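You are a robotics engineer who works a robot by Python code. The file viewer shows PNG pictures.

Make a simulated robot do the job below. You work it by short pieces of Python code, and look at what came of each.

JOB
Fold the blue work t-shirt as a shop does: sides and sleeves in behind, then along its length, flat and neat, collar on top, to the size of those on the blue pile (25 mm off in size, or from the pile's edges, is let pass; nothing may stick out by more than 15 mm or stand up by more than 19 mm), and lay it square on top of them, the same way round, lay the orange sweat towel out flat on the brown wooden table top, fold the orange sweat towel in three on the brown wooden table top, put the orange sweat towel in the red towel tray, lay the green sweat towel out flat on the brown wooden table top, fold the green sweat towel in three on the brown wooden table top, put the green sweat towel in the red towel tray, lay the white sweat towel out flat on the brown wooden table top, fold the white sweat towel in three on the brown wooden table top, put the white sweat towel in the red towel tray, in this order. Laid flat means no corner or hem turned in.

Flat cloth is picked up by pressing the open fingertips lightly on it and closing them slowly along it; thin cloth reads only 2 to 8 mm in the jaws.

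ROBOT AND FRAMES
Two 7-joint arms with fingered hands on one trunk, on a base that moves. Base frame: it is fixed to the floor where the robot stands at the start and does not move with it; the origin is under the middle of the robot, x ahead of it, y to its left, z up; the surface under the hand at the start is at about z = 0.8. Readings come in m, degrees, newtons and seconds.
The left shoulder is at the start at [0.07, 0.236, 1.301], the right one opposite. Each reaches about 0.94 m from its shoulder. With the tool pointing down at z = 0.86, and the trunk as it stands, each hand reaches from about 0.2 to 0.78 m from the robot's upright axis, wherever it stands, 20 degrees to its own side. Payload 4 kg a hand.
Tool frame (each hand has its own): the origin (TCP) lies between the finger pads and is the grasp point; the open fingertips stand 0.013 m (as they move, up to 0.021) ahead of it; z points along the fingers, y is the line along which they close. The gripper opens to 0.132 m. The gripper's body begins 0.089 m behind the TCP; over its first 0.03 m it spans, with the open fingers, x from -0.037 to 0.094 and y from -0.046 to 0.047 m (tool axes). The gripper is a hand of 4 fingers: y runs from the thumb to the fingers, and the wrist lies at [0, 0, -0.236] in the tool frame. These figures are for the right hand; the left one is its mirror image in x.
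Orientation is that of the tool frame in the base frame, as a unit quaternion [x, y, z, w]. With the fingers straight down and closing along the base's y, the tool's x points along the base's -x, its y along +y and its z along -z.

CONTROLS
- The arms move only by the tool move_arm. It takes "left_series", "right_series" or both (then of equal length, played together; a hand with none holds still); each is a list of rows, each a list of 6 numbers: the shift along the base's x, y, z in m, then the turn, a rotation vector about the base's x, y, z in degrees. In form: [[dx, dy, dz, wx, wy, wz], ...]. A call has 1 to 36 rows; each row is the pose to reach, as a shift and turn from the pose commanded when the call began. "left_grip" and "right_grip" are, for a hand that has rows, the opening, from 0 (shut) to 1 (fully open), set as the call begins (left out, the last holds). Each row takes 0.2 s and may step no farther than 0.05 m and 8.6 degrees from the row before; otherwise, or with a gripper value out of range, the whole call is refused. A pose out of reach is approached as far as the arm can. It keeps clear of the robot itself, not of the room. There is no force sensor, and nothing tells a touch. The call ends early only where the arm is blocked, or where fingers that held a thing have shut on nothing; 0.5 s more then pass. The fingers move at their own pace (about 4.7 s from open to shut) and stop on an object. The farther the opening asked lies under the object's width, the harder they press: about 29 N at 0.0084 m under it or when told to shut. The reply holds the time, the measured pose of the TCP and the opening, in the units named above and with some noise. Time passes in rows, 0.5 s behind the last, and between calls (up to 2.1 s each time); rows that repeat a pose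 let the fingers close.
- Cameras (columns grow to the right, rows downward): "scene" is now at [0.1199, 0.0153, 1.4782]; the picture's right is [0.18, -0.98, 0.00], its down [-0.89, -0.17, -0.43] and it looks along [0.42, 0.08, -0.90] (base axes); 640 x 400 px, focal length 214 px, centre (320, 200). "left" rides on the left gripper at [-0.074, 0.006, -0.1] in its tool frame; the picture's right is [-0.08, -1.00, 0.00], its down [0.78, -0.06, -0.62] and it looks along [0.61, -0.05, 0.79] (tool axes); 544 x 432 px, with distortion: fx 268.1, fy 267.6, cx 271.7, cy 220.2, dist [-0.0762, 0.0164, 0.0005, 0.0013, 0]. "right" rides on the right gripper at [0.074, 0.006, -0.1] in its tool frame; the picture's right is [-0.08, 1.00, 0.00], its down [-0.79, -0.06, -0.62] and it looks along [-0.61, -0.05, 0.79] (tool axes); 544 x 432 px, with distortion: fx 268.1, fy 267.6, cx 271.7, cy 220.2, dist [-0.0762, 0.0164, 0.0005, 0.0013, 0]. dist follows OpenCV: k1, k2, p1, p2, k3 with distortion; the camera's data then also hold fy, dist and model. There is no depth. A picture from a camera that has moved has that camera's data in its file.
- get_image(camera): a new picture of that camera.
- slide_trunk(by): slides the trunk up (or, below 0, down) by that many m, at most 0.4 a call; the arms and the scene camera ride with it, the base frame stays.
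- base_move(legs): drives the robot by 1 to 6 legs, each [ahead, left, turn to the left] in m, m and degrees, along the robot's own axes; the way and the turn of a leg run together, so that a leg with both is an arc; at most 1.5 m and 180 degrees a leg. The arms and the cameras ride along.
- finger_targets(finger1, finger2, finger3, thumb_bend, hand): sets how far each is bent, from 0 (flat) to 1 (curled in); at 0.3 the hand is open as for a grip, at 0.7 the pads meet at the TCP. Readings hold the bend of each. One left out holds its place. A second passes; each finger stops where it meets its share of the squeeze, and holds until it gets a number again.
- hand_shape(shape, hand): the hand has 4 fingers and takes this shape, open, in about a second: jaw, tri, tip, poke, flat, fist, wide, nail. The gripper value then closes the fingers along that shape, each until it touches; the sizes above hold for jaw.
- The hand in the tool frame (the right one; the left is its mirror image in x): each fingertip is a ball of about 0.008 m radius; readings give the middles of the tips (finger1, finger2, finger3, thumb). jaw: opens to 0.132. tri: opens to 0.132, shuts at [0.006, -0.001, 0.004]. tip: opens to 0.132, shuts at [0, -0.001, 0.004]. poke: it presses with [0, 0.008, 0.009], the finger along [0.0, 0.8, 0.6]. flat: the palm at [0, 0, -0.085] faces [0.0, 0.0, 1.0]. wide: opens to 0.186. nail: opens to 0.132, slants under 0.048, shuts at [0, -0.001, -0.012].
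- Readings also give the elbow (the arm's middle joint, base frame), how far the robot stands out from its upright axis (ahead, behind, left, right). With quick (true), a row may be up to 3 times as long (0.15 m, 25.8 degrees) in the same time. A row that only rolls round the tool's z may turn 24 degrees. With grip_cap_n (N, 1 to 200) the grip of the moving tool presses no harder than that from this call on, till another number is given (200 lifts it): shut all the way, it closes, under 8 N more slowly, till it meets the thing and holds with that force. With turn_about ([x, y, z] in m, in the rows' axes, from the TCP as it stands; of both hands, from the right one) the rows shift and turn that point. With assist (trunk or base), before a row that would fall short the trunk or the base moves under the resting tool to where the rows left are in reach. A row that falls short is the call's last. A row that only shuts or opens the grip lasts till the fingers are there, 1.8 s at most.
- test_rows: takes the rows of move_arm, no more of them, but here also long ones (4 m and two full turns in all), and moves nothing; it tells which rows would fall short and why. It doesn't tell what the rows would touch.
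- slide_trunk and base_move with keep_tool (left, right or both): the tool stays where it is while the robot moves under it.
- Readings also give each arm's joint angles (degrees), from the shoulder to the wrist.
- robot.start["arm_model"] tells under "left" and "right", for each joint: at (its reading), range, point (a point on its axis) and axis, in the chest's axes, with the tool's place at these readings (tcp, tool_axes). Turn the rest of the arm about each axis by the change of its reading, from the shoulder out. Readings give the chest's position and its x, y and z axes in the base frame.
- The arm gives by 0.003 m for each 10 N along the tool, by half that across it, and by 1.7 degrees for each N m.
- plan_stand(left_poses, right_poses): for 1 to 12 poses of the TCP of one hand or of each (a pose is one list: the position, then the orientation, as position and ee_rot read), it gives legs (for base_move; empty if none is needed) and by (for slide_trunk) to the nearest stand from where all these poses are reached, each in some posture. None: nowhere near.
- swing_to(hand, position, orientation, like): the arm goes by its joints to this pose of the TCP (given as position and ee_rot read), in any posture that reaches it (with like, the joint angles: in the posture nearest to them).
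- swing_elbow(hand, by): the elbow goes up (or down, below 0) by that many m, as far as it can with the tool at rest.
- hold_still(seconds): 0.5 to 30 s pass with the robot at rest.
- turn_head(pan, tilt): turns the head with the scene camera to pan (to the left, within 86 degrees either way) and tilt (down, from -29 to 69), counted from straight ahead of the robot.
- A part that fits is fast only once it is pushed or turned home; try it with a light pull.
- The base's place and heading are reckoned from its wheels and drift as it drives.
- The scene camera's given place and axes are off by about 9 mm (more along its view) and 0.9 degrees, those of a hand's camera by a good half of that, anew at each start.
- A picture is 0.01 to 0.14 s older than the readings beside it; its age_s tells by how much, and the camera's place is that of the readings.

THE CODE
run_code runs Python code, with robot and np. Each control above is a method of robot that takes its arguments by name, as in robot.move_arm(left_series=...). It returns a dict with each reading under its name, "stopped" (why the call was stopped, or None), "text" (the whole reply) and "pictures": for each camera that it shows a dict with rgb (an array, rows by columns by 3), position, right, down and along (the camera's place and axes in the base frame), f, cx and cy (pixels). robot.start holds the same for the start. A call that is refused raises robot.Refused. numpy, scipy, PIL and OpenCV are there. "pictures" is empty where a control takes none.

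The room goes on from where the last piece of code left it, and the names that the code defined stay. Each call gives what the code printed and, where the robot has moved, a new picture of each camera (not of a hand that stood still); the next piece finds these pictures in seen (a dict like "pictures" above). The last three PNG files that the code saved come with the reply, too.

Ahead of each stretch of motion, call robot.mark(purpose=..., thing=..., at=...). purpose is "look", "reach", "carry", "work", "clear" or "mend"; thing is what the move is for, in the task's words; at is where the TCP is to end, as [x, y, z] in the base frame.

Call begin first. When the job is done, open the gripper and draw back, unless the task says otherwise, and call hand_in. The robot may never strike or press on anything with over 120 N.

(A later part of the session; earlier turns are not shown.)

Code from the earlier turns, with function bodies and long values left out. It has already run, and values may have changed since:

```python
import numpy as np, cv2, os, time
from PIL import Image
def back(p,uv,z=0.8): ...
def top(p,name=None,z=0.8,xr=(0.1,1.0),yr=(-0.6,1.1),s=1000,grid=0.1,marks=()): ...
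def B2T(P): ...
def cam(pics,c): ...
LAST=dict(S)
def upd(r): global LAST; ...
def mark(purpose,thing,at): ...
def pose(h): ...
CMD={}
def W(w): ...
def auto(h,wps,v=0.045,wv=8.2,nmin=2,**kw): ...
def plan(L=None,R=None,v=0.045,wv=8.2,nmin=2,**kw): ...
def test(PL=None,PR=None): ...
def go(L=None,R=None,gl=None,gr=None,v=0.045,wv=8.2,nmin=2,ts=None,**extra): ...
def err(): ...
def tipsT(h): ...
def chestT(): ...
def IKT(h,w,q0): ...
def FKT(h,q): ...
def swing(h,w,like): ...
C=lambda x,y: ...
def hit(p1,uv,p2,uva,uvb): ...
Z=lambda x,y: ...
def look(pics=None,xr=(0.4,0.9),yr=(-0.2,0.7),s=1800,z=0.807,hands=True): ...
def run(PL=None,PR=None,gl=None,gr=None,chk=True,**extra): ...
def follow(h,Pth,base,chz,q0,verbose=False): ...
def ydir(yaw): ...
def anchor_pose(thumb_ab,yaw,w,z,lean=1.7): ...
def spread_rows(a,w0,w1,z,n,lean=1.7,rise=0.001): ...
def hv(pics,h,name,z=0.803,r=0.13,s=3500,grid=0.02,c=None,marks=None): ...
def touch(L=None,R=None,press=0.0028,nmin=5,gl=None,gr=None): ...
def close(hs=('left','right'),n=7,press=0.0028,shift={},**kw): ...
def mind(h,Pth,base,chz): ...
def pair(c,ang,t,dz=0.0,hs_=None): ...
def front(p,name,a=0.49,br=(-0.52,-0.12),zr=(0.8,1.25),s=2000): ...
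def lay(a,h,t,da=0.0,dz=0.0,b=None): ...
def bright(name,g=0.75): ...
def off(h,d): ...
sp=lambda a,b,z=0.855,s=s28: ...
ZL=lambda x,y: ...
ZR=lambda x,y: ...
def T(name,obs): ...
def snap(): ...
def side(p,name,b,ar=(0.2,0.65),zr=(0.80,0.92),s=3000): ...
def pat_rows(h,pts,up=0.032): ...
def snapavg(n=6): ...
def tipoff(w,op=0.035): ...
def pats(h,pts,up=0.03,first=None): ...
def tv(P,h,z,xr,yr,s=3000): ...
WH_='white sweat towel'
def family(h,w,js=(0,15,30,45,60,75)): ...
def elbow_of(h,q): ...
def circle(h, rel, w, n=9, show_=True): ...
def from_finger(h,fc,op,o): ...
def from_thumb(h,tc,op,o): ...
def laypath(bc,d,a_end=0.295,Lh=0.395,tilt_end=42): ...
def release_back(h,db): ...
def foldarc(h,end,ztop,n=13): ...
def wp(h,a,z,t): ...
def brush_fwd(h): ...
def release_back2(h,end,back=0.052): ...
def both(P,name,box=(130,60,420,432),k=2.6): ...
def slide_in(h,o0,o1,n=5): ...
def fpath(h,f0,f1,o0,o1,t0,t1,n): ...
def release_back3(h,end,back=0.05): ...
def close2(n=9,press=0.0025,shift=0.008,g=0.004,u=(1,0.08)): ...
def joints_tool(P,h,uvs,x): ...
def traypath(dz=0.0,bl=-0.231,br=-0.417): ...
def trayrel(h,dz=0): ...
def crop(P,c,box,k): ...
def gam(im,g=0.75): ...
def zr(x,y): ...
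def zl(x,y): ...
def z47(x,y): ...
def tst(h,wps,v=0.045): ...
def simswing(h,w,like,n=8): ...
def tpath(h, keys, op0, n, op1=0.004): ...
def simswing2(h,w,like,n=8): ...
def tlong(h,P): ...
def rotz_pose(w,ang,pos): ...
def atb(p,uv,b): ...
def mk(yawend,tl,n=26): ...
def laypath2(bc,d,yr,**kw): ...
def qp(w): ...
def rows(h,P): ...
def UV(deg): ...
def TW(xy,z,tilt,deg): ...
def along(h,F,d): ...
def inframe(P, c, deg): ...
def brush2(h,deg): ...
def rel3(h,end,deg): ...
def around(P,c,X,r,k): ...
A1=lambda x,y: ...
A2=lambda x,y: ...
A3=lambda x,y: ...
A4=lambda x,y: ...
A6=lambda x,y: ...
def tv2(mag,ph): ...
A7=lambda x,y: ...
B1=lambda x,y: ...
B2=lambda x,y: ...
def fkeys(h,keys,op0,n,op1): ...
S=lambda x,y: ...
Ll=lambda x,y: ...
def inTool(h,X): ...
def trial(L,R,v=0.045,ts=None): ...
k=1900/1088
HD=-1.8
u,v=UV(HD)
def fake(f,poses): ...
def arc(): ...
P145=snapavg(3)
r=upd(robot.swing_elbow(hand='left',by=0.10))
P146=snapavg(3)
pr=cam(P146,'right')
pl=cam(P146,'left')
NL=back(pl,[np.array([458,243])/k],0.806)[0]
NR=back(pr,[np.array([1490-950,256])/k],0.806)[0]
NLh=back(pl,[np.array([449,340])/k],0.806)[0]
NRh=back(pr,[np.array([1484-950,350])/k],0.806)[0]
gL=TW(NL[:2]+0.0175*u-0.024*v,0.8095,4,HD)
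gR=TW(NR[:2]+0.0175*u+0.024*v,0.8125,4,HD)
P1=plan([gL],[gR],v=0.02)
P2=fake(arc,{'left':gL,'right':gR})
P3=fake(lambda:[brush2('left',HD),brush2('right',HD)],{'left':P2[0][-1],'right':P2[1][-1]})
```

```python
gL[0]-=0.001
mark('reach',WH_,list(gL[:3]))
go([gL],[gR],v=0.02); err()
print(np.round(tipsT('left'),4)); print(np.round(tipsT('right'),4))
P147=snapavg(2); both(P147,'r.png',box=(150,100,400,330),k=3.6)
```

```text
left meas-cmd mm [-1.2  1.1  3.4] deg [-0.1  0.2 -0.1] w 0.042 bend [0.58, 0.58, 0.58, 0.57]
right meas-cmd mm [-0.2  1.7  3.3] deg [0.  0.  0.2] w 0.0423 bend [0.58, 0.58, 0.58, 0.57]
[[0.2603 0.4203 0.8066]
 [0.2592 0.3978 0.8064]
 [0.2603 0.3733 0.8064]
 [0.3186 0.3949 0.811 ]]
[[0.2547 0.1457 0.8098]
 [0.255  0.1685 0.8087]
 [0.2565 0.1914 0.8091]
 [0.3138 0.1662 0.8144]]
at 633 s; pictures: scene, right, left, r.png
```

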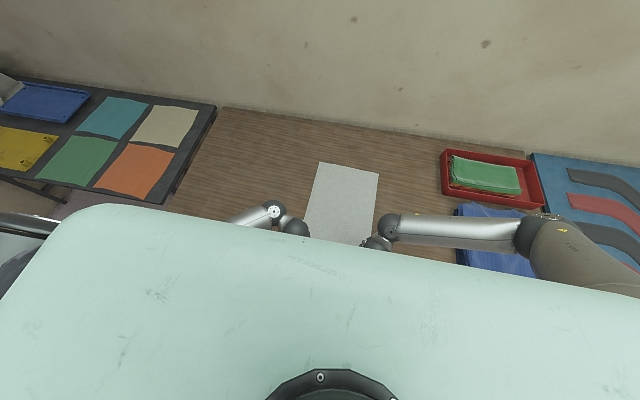

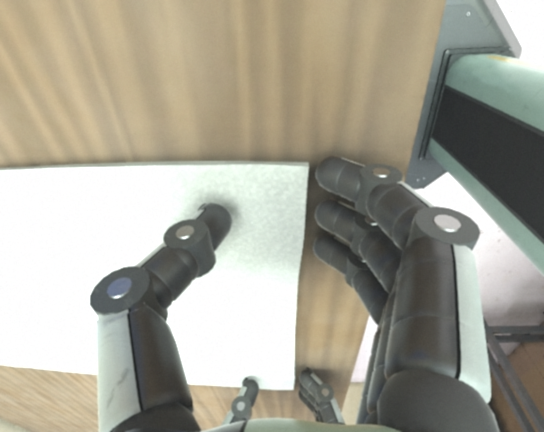

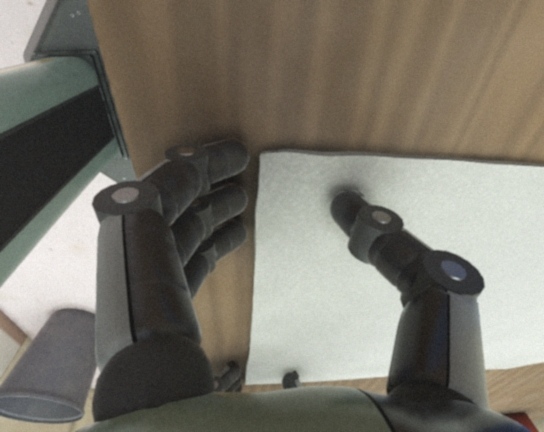

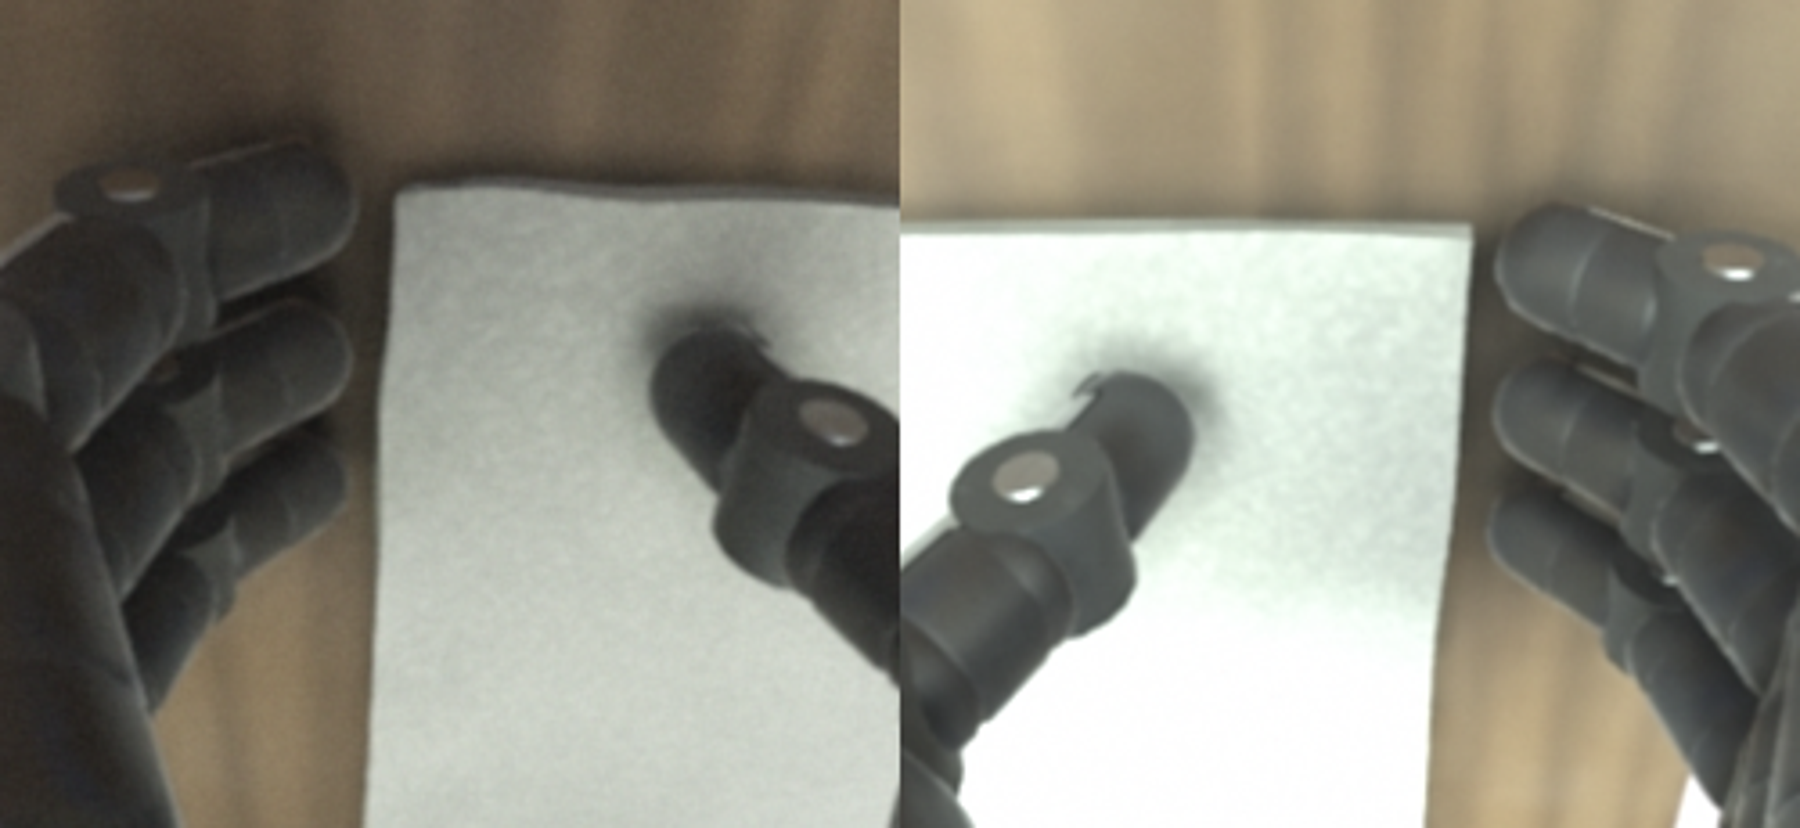

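```python
close(n=9)
P148=snapavg(3); both(P148,'r.png',box=(150,100,400,330),k=3.6)
top(cam(P148,'scene'),'s.png',z=0.805,xr=(0.25,0.80),yr=(0.05,0.52),s=1800,grid=0.05)
Image.fromarray(np.hstack([P148['left']['rgb'],P148['right']['rgb']])).resize((1900,754),Image.BICUBIC).save('l.png')
```

```text
left meas-cmd mm [ 0.3 -0.4  2.5] deg [-0.2 -0.2 -0.1] w 0.0 bend [0.75, 0.69, 0.75, 0.68]
right meas-cmd mm [1.3 3.  2.7] deg [ 0.1 -0.1  0.3] w 0.0 bend [0.78, 0.7, 0.73, 0.68]
at 638 s; pictures: scene, right, left, r.png, s.png, l.png
```

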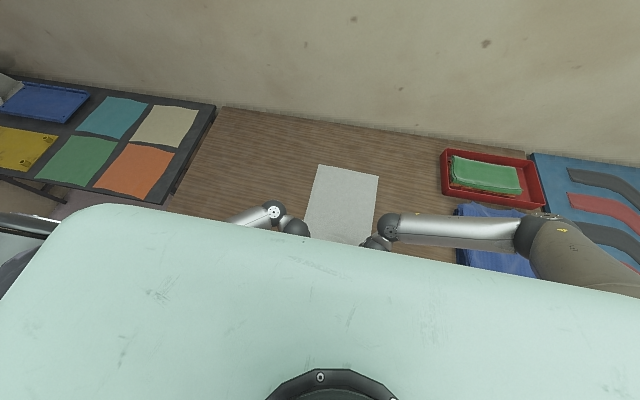

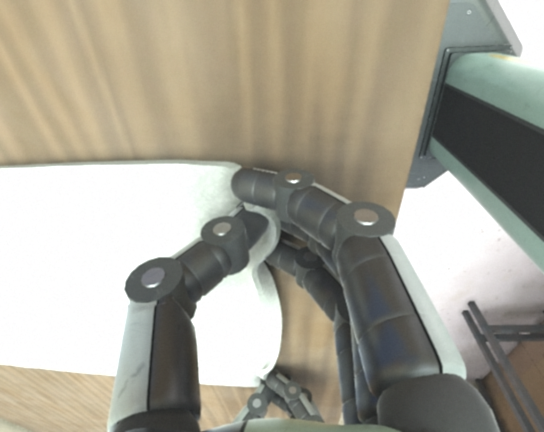

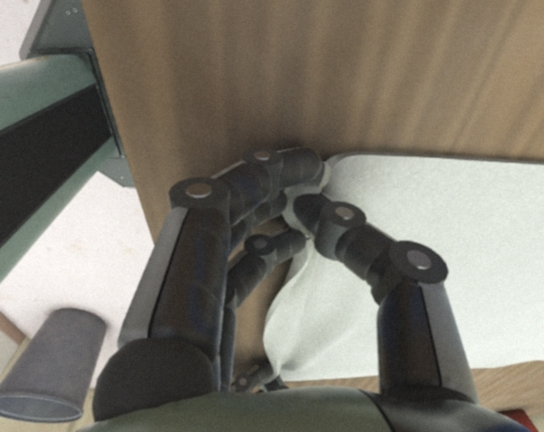

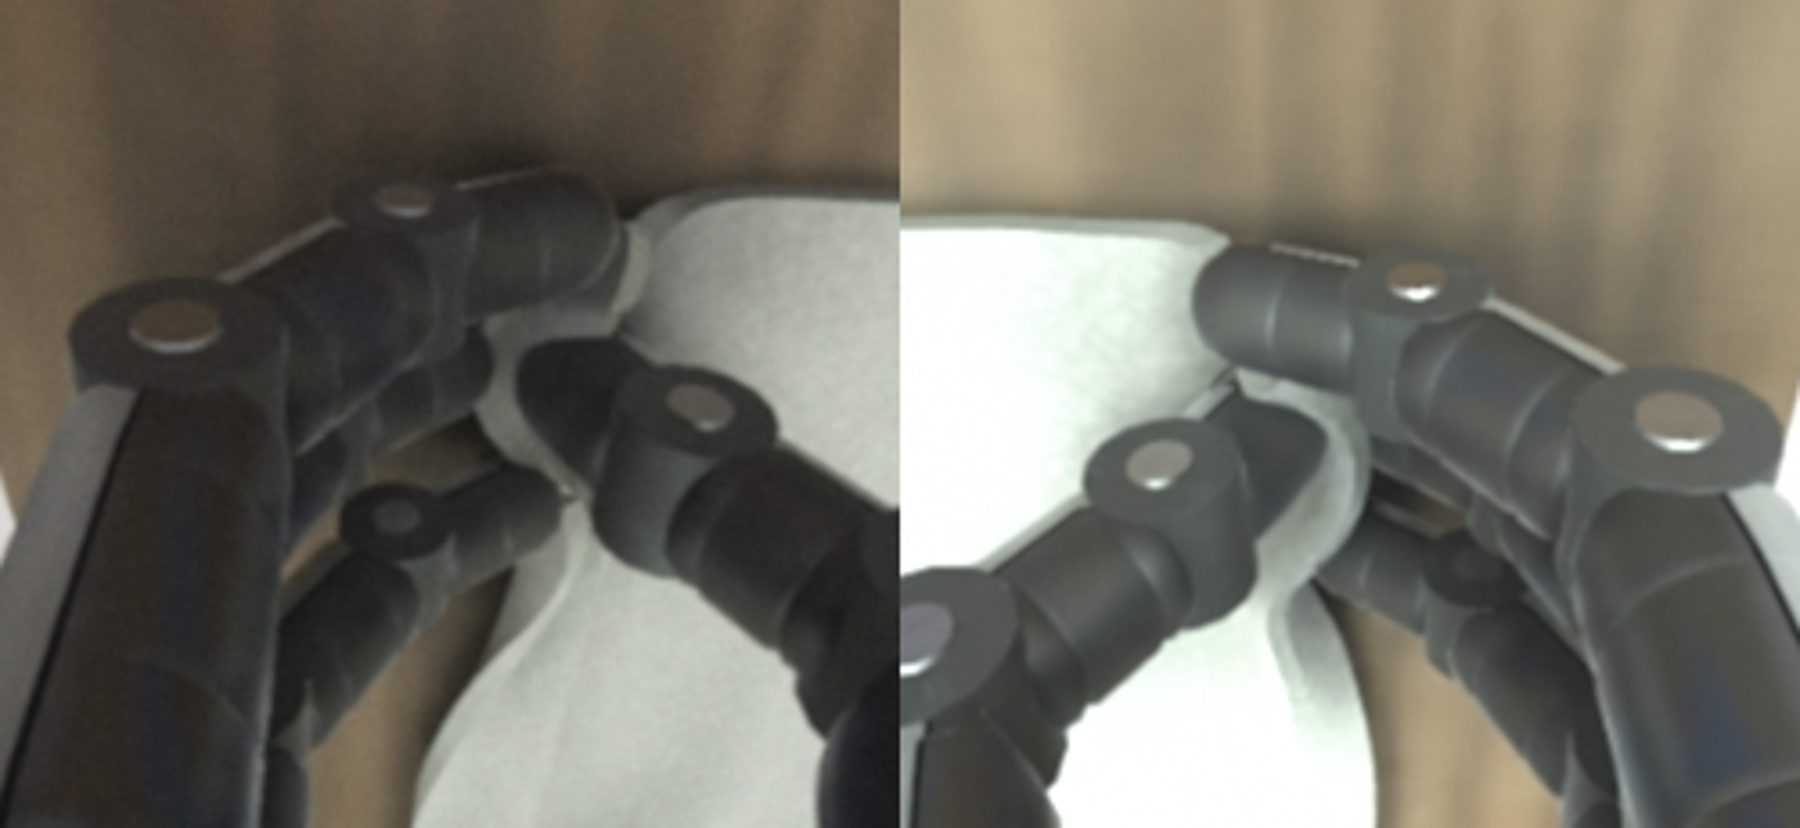

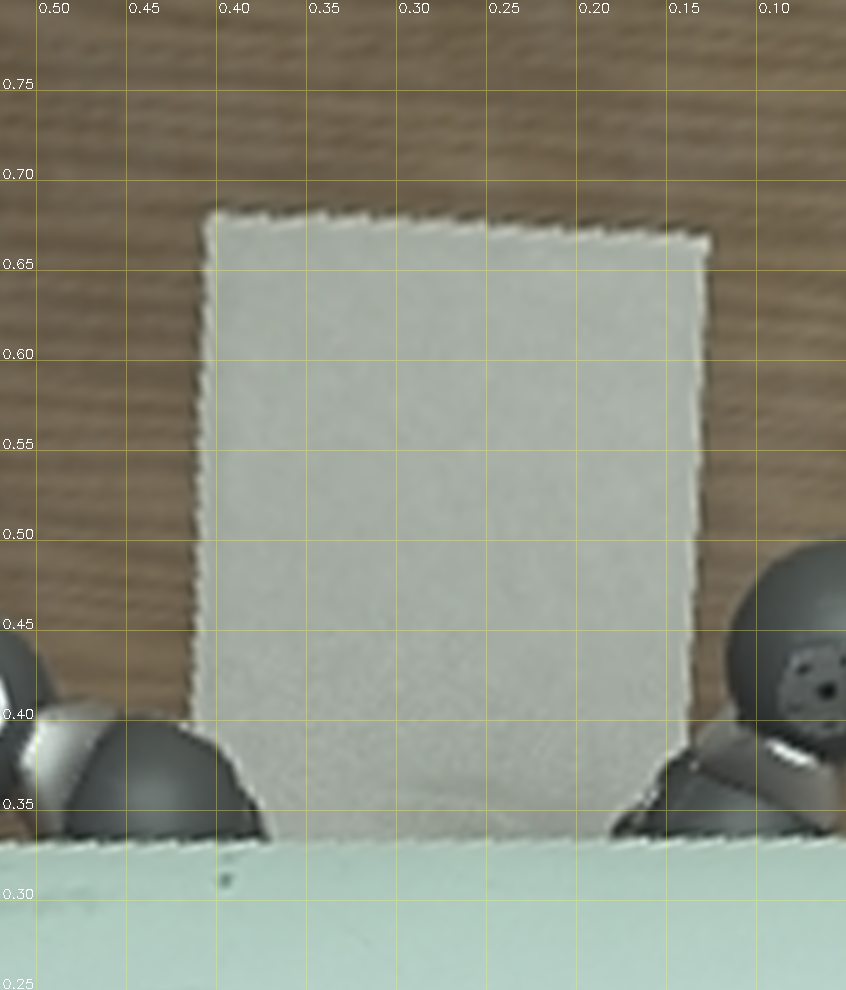

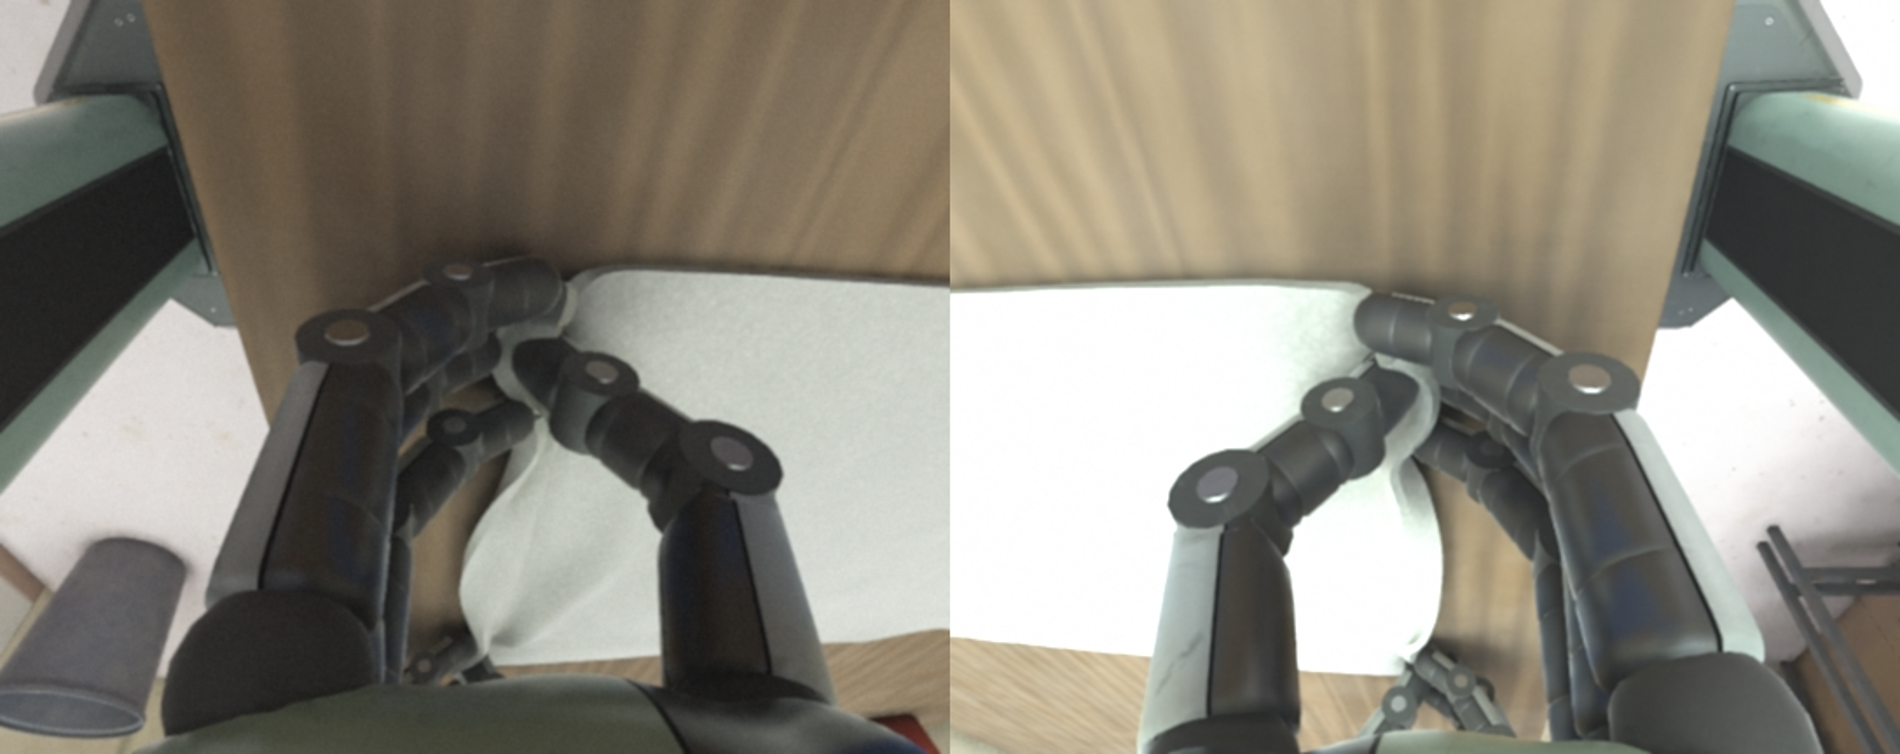

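```python
FLe=np.array([0.679,0.405]); FRe=np.array([0.668,0.127])
P2=arc(); print(P2[0][-1],P2[1][-1])
P3=fake(lambda:[brush2('left',HD),brush2('right',HD)],{'left':P2[0][-1],'right':P2[1][-1]})
test(np.r_[P2[0],P3[0]],np.r_[P2[1],P3[1]])
mark('work',WH_,list(P2[0][-1][:3]))
run(P2[0],P2[1]); err()
print(np.round(LAST['left_joint angles']),np.round(LAST['right_joint angles']))
P149=snapavg(3)
top(cam(P149,'scene'),'s.png',z=0.805,xr=(0.25,0.80),yr=(0.05,0.52),s=1800,grid=0.05)
Image.fromarray(np.hstack([P149['left']['rgb'],P149['right']['rgb']])).resize((1900,754),Image.BICUBIC).save('l.png')
```

```text
[  0.44842926   0.390452     0.829       88.2        -21.98914433   0.6910367 ] [  0.43895637   0.16104525   0.832       88.2        -21.98914433   0.6910367 ]
23 rows: every row is in reach
left fingertips at the last pose, as now bent (base frame): [[0.456, 0.526, 0.885], [0.449, 0.501, 0.882], [0.467, 0.481, 0.884], [0.468, 0.505, 0.884]]
right fingertips at the last pose, as now bent (base frame): [[0.515, 0.256, 0.89], [0.493, 0.275, 0.885], [0.496, 0.299, 0.886], [0.511, 0.279, 0.886]]
left meas-cmd mm [0.1 0.6 0.1] deg [-0.2 -0.2  0.1] w 0.0 bend [0.72, 0.69, 0.72, 0.71]
right meas-cmd mm [0.5 1.7 0.6] deg [-0.1  0.2  0. ] w 0.0 bend [0.78, 0.68, 0.79, 0.7]
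[  66.    7. -115.   53.  -68.   13.  -43.] [  65.   12. -110.   57.  -70.    8.  -41.]
at 642 s; pictures: scene, right, left, s.png, l.png
```

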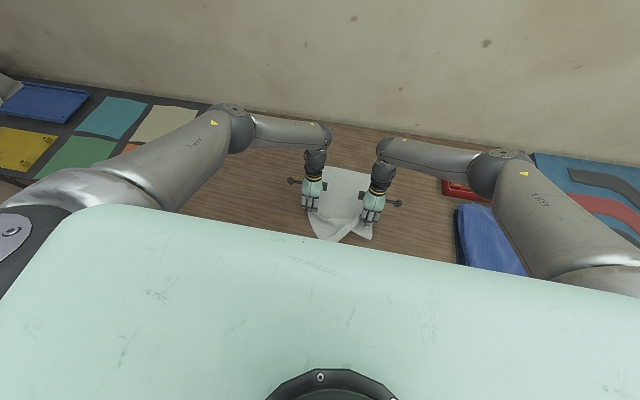

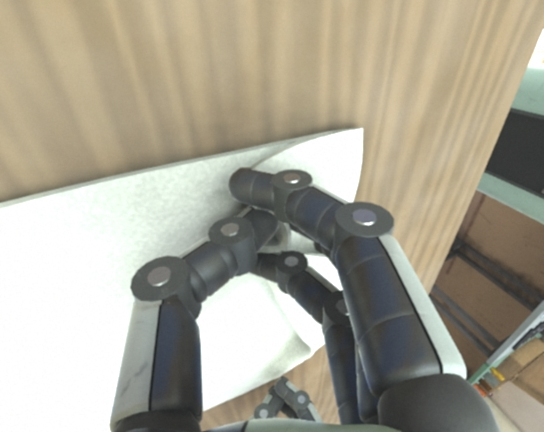

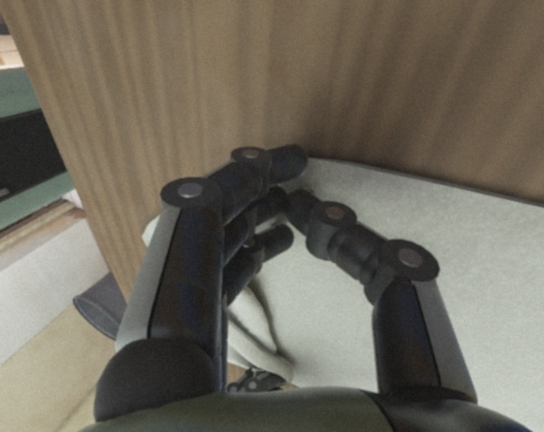

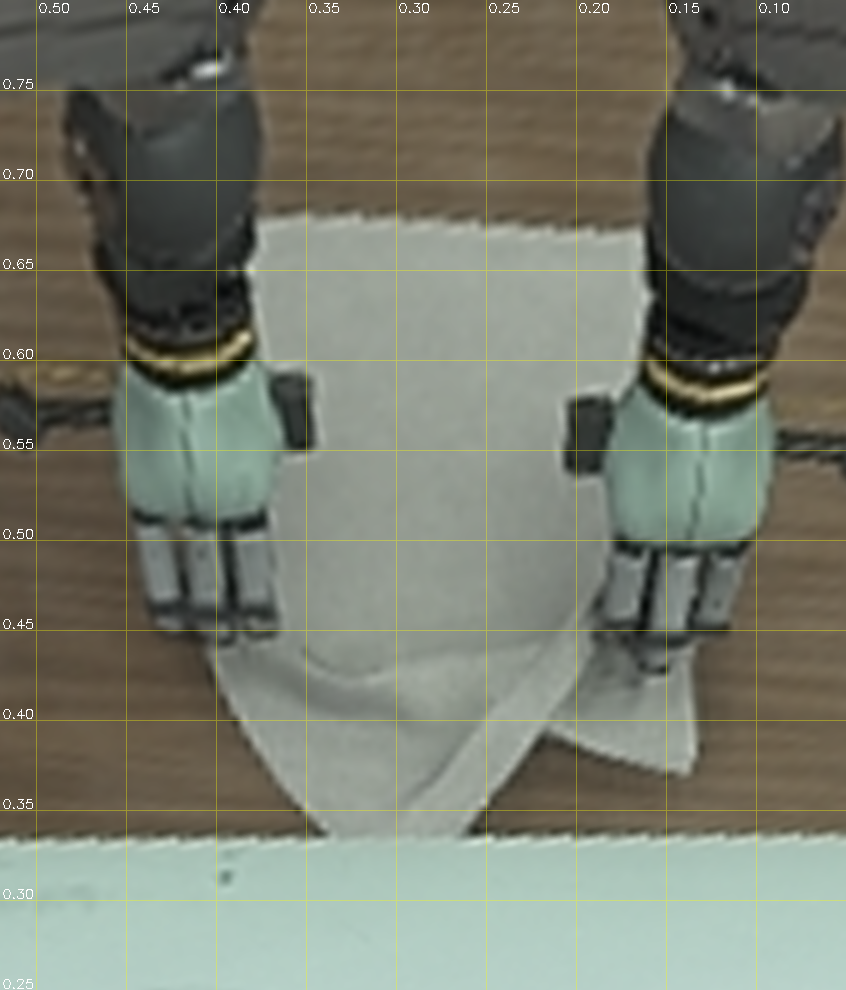

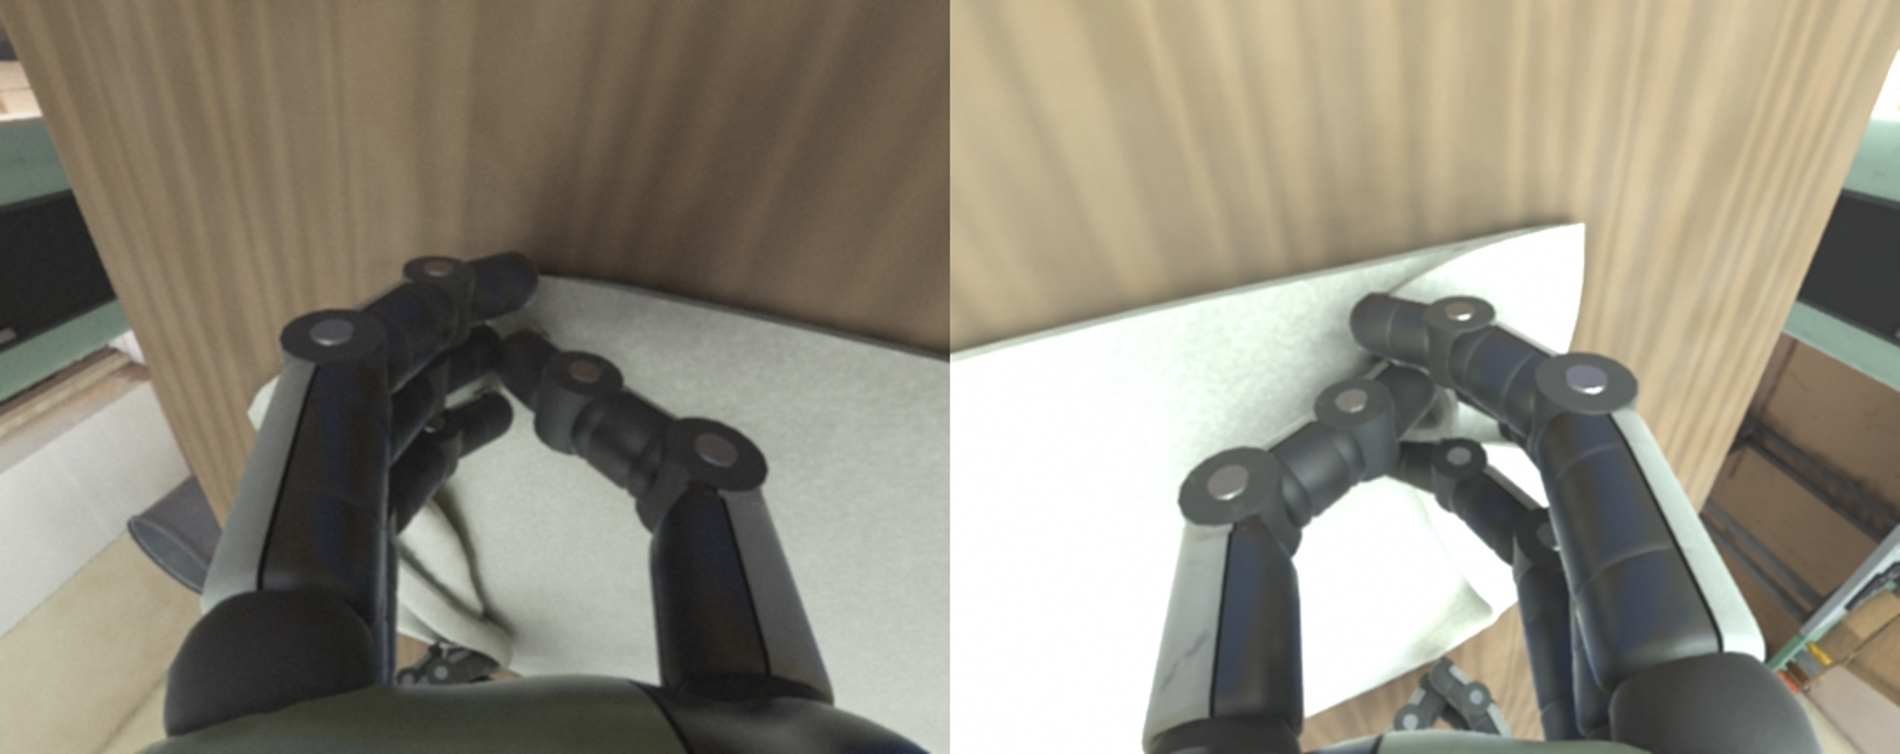

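```python
mark('mend',WH_,[0.30,0.36,0.89])
go([[0.42,0.39,0.875,88,-14,0],[0.30,0.365,0.895,88,0,0]],None,gl=0.044,v=0.035); err()
print(np.round(LAST['left_joint angles']))
P150=snapavg(4)
top(cam(P150,'scene'),'s.png',z=0.805,xr=(0.25,0.80),yr=(0.05,0.52),s=1800,grid=0.05)
Image.fromarray(P150['left']['rgb']).resize((1360,1080),Image.BICUBIC).save('l.png')
top(cam(P150,'left'),'t.png',z=0.806,xr=(0.22,0.52),yr=(0.10,0.47),s=3000,grid=0.02)
```

```text
left meas-cmd mm [-0.6  1.1  0.7] deg [-0.  -0.2 -0.3] w 0.0427 bend [0.57, 0.57, 0.57, 0.57]
right meas-cmd mm [0.9 1.2 0.6] deg [-0.1  0.2  0. ] w 0.0 bend [0.78, 0.68, 0.79, 0.7]
[  66.   22. -113.  115.  -69.  -34.   -2.]
at 643 s; pictures: scene, left, s.png, l.png, t.png
```

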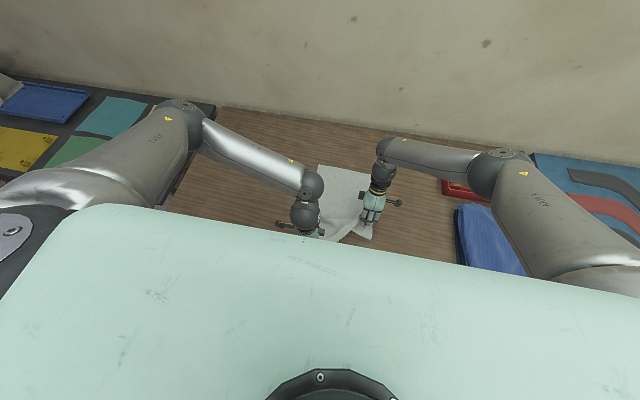

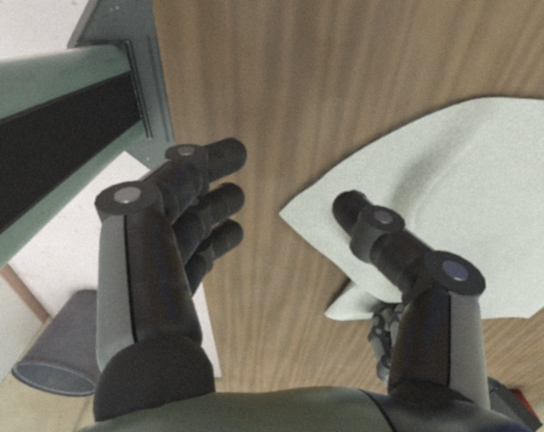

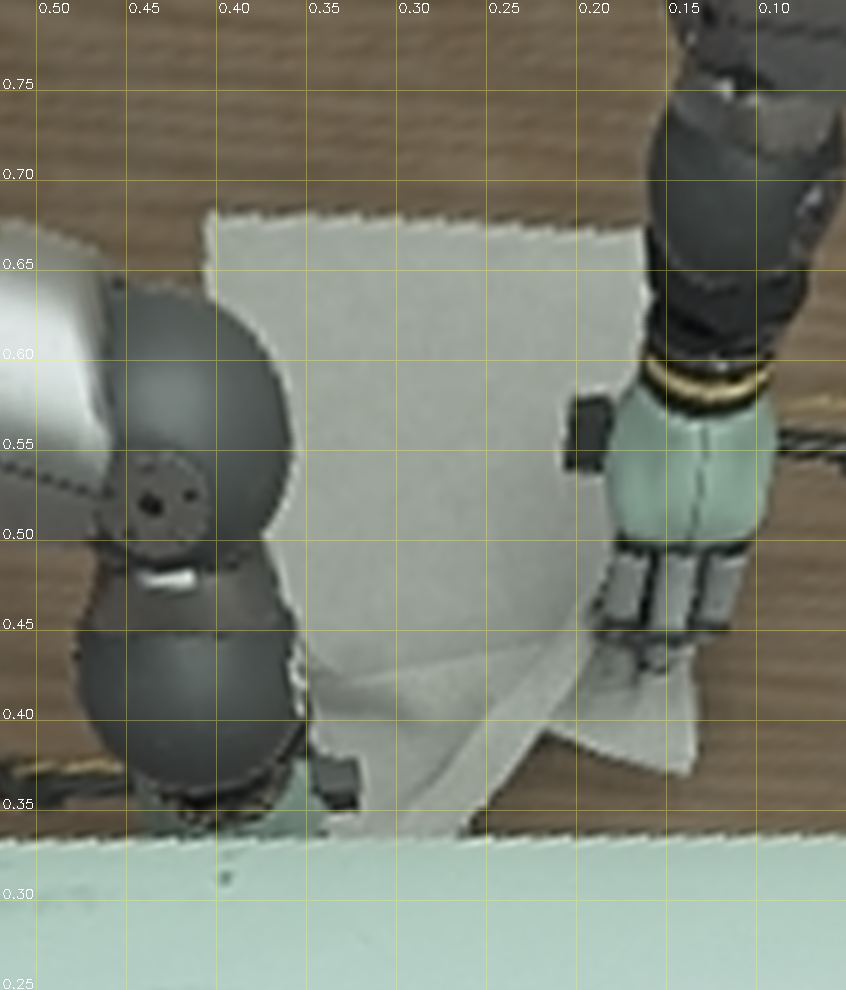

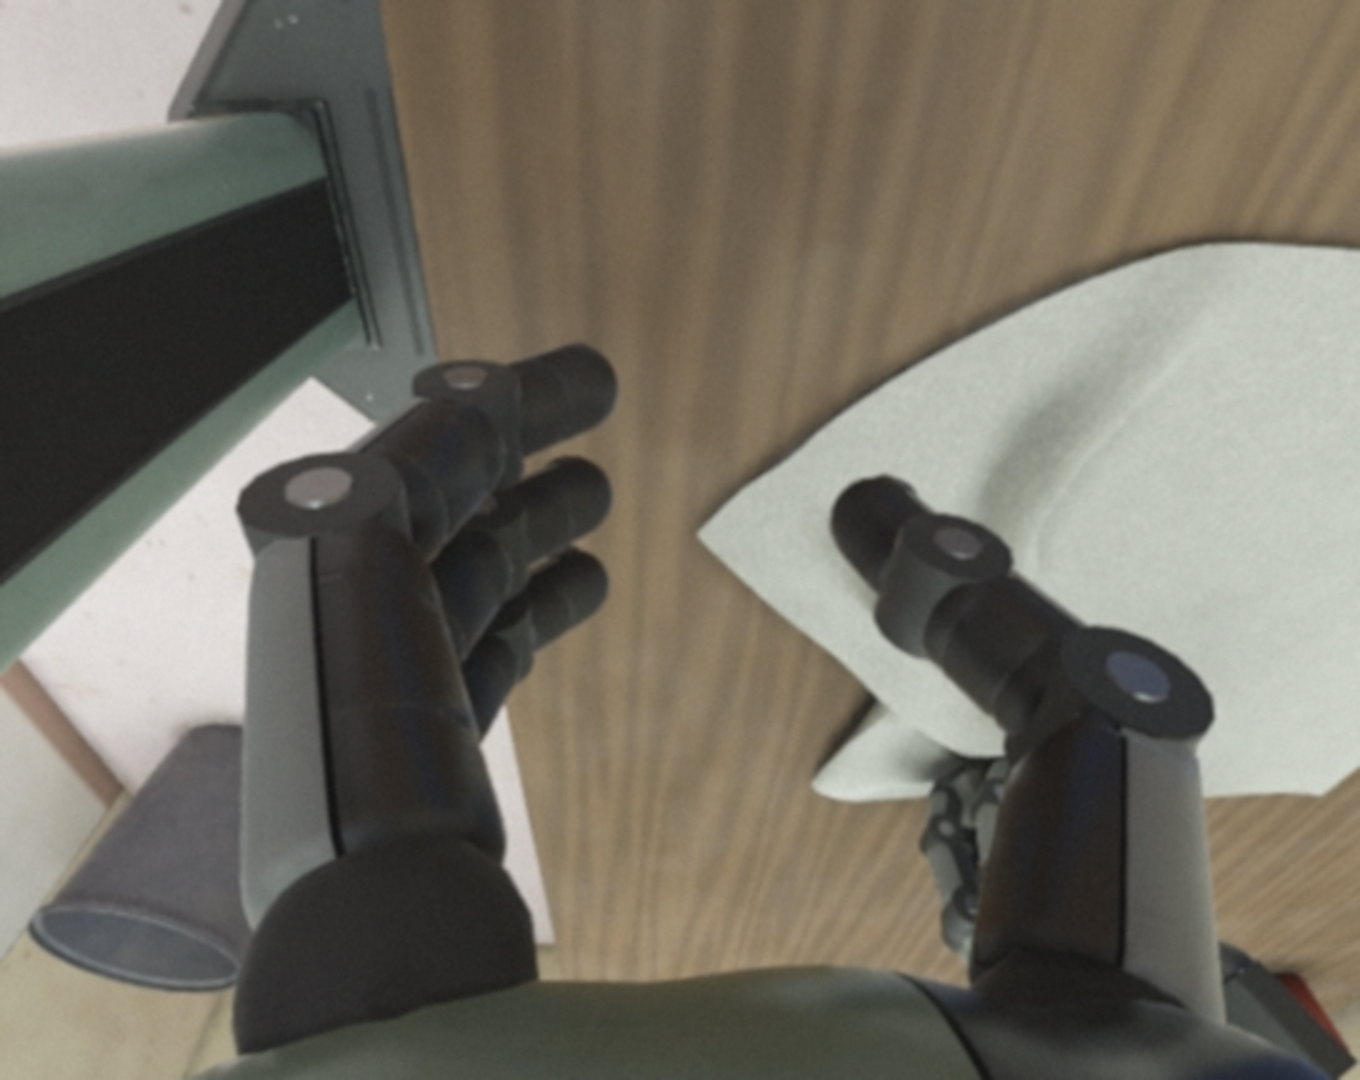

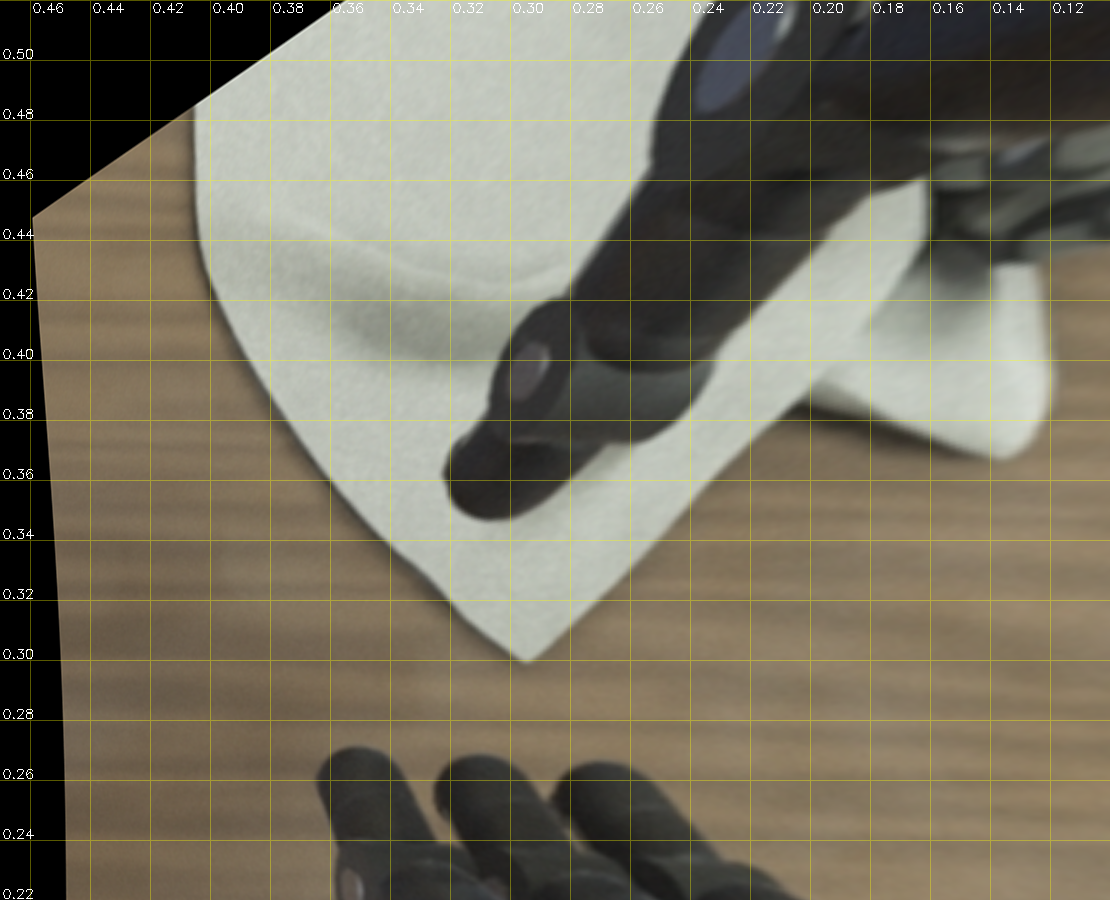

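```python
pl=cam(P150,'left')
C=back(pl,[np.array([697,535])/2.5],0.806)[0]; A=back(pl,[np.array([800,443])/2.5],0.806)[0]; B=back(pl,[np.array([800,630])/2.5],0.806)[0]
print(C,np.degrees(np.arctan2(*(A-C)[[1,0]])),np.degrees(np.arctan2(*(B-C)[[1,0]])))
u2,v2=UV(46)
g=TW(C[:2]+0.0205*u2-0.025*v2,0.8095,4,46); print(g)
mark('mend',WH_,list(g[:3]))
go([g+W([-0.002,0.004,0.03,-4]),g],None,gl=0.047,v=0.03); err()
print(np.round(tipsT('left'),4),np.round(LAST['left_joint angles']))
P151=snapavg(2)
Image.fromarray(P151['left']['rgb'][80:350,130:430]).resize((1200,1080),Image.BICUBIC).save('l.png')
```

```text
[0.29967728 0.2937055  0.806     ] 50.96121002992608 -46.33641979310668
[  0.33190127   0.2910855    0.8095     136.           2.77863348   2.8773592 ]
left meas-cmd mm [-1.2  0.3  3.8] deg [-0.2  0.2 -0.1] w 0.0458 bend [0.57, 0.57, 0.57, 0.56]
right meas-cmd mm [0.1 1.3 0.7] deg [-0.1  0.1  0.1] w 0.0 bend [0.78, 0.68, 0.79, 0.7]
[[0.2927 0.2854 0.8068]
 [0.3102 0.2702 0.8064]
 [0.3274 0.2544 0.8063]
 [0.355  0.3148 0.811 ]] [  55.    8. -111.   88.  -65.  -37.   36.]
at 645 s; pictures: scene, left, l.png
```

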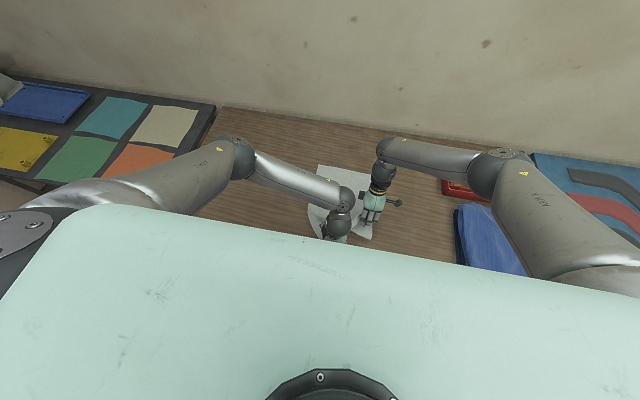

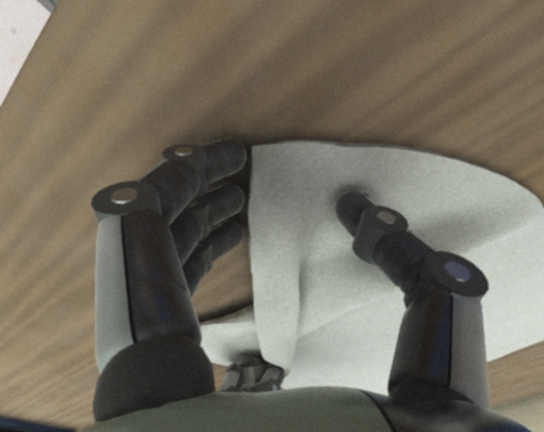

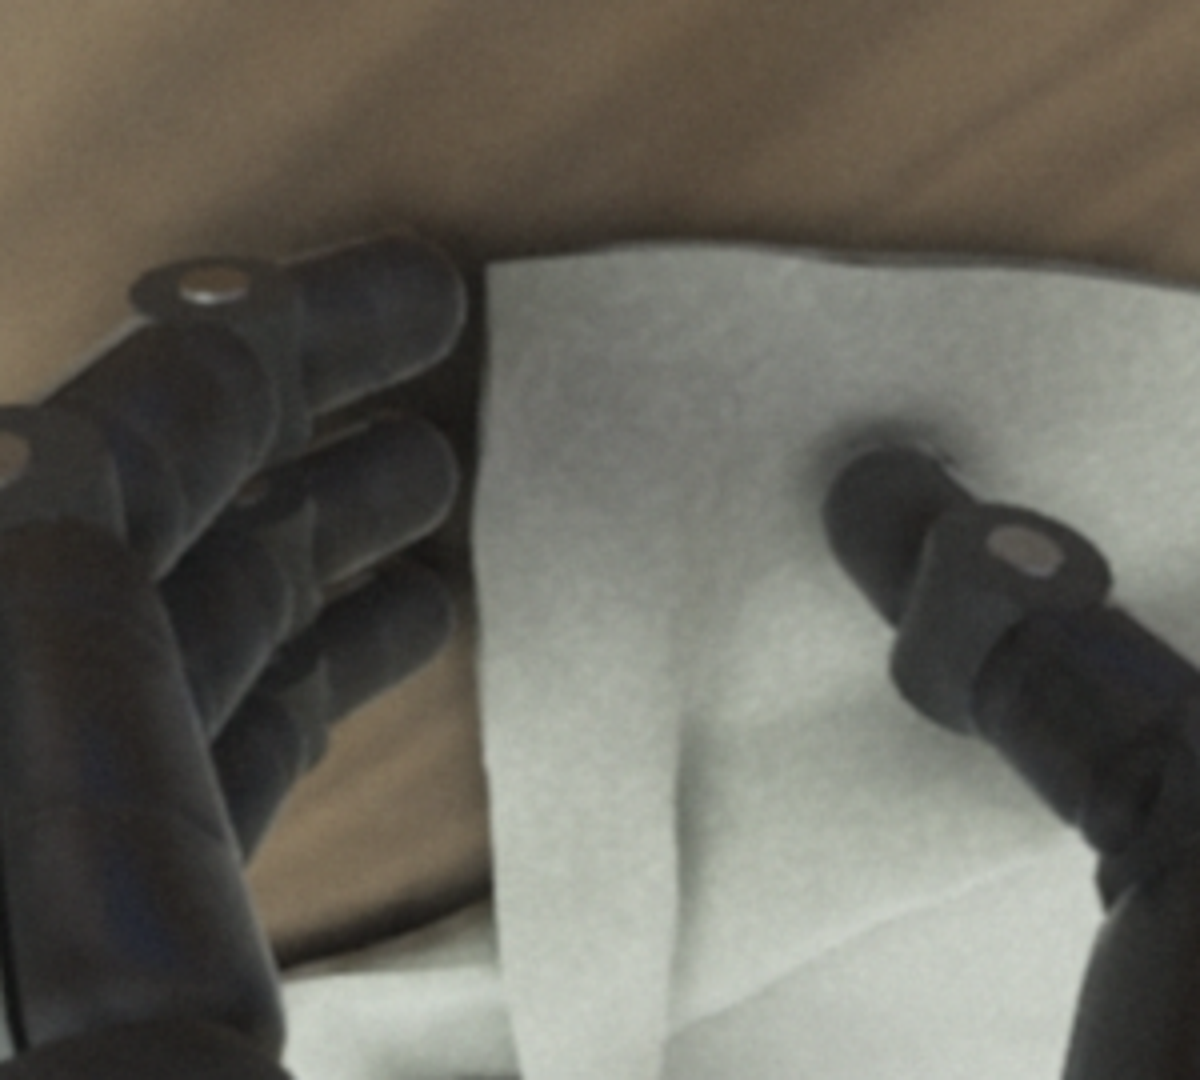

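```python
w=CMD['left'].copy(); w[2]=pose('left')[0][2]-0.003
run(np.array([w]*10),None,gl=0); err()
P152=snapavg(4)
Image.fromarray(P152['left']['rgb'][100:320,160:400]).resize((1200,1100),Image.BICUBIC).save('l.png'); bright('l.png',0.7)
```

```text
left meas-cmd mm [0.1 0.4 2.1] deg [ 0.  -0.1  0.2] w 0.0028 bend [0.74, 0.71, 0.74, 0.65]
right meas-cmd mm [1.  1.1 0.7] deg [-0.1  0.2  0. ] w 0.0 bend [0.78, 0.68, 0.79, 0.7]
at 650 s; pictures: scene, left, l.png
```

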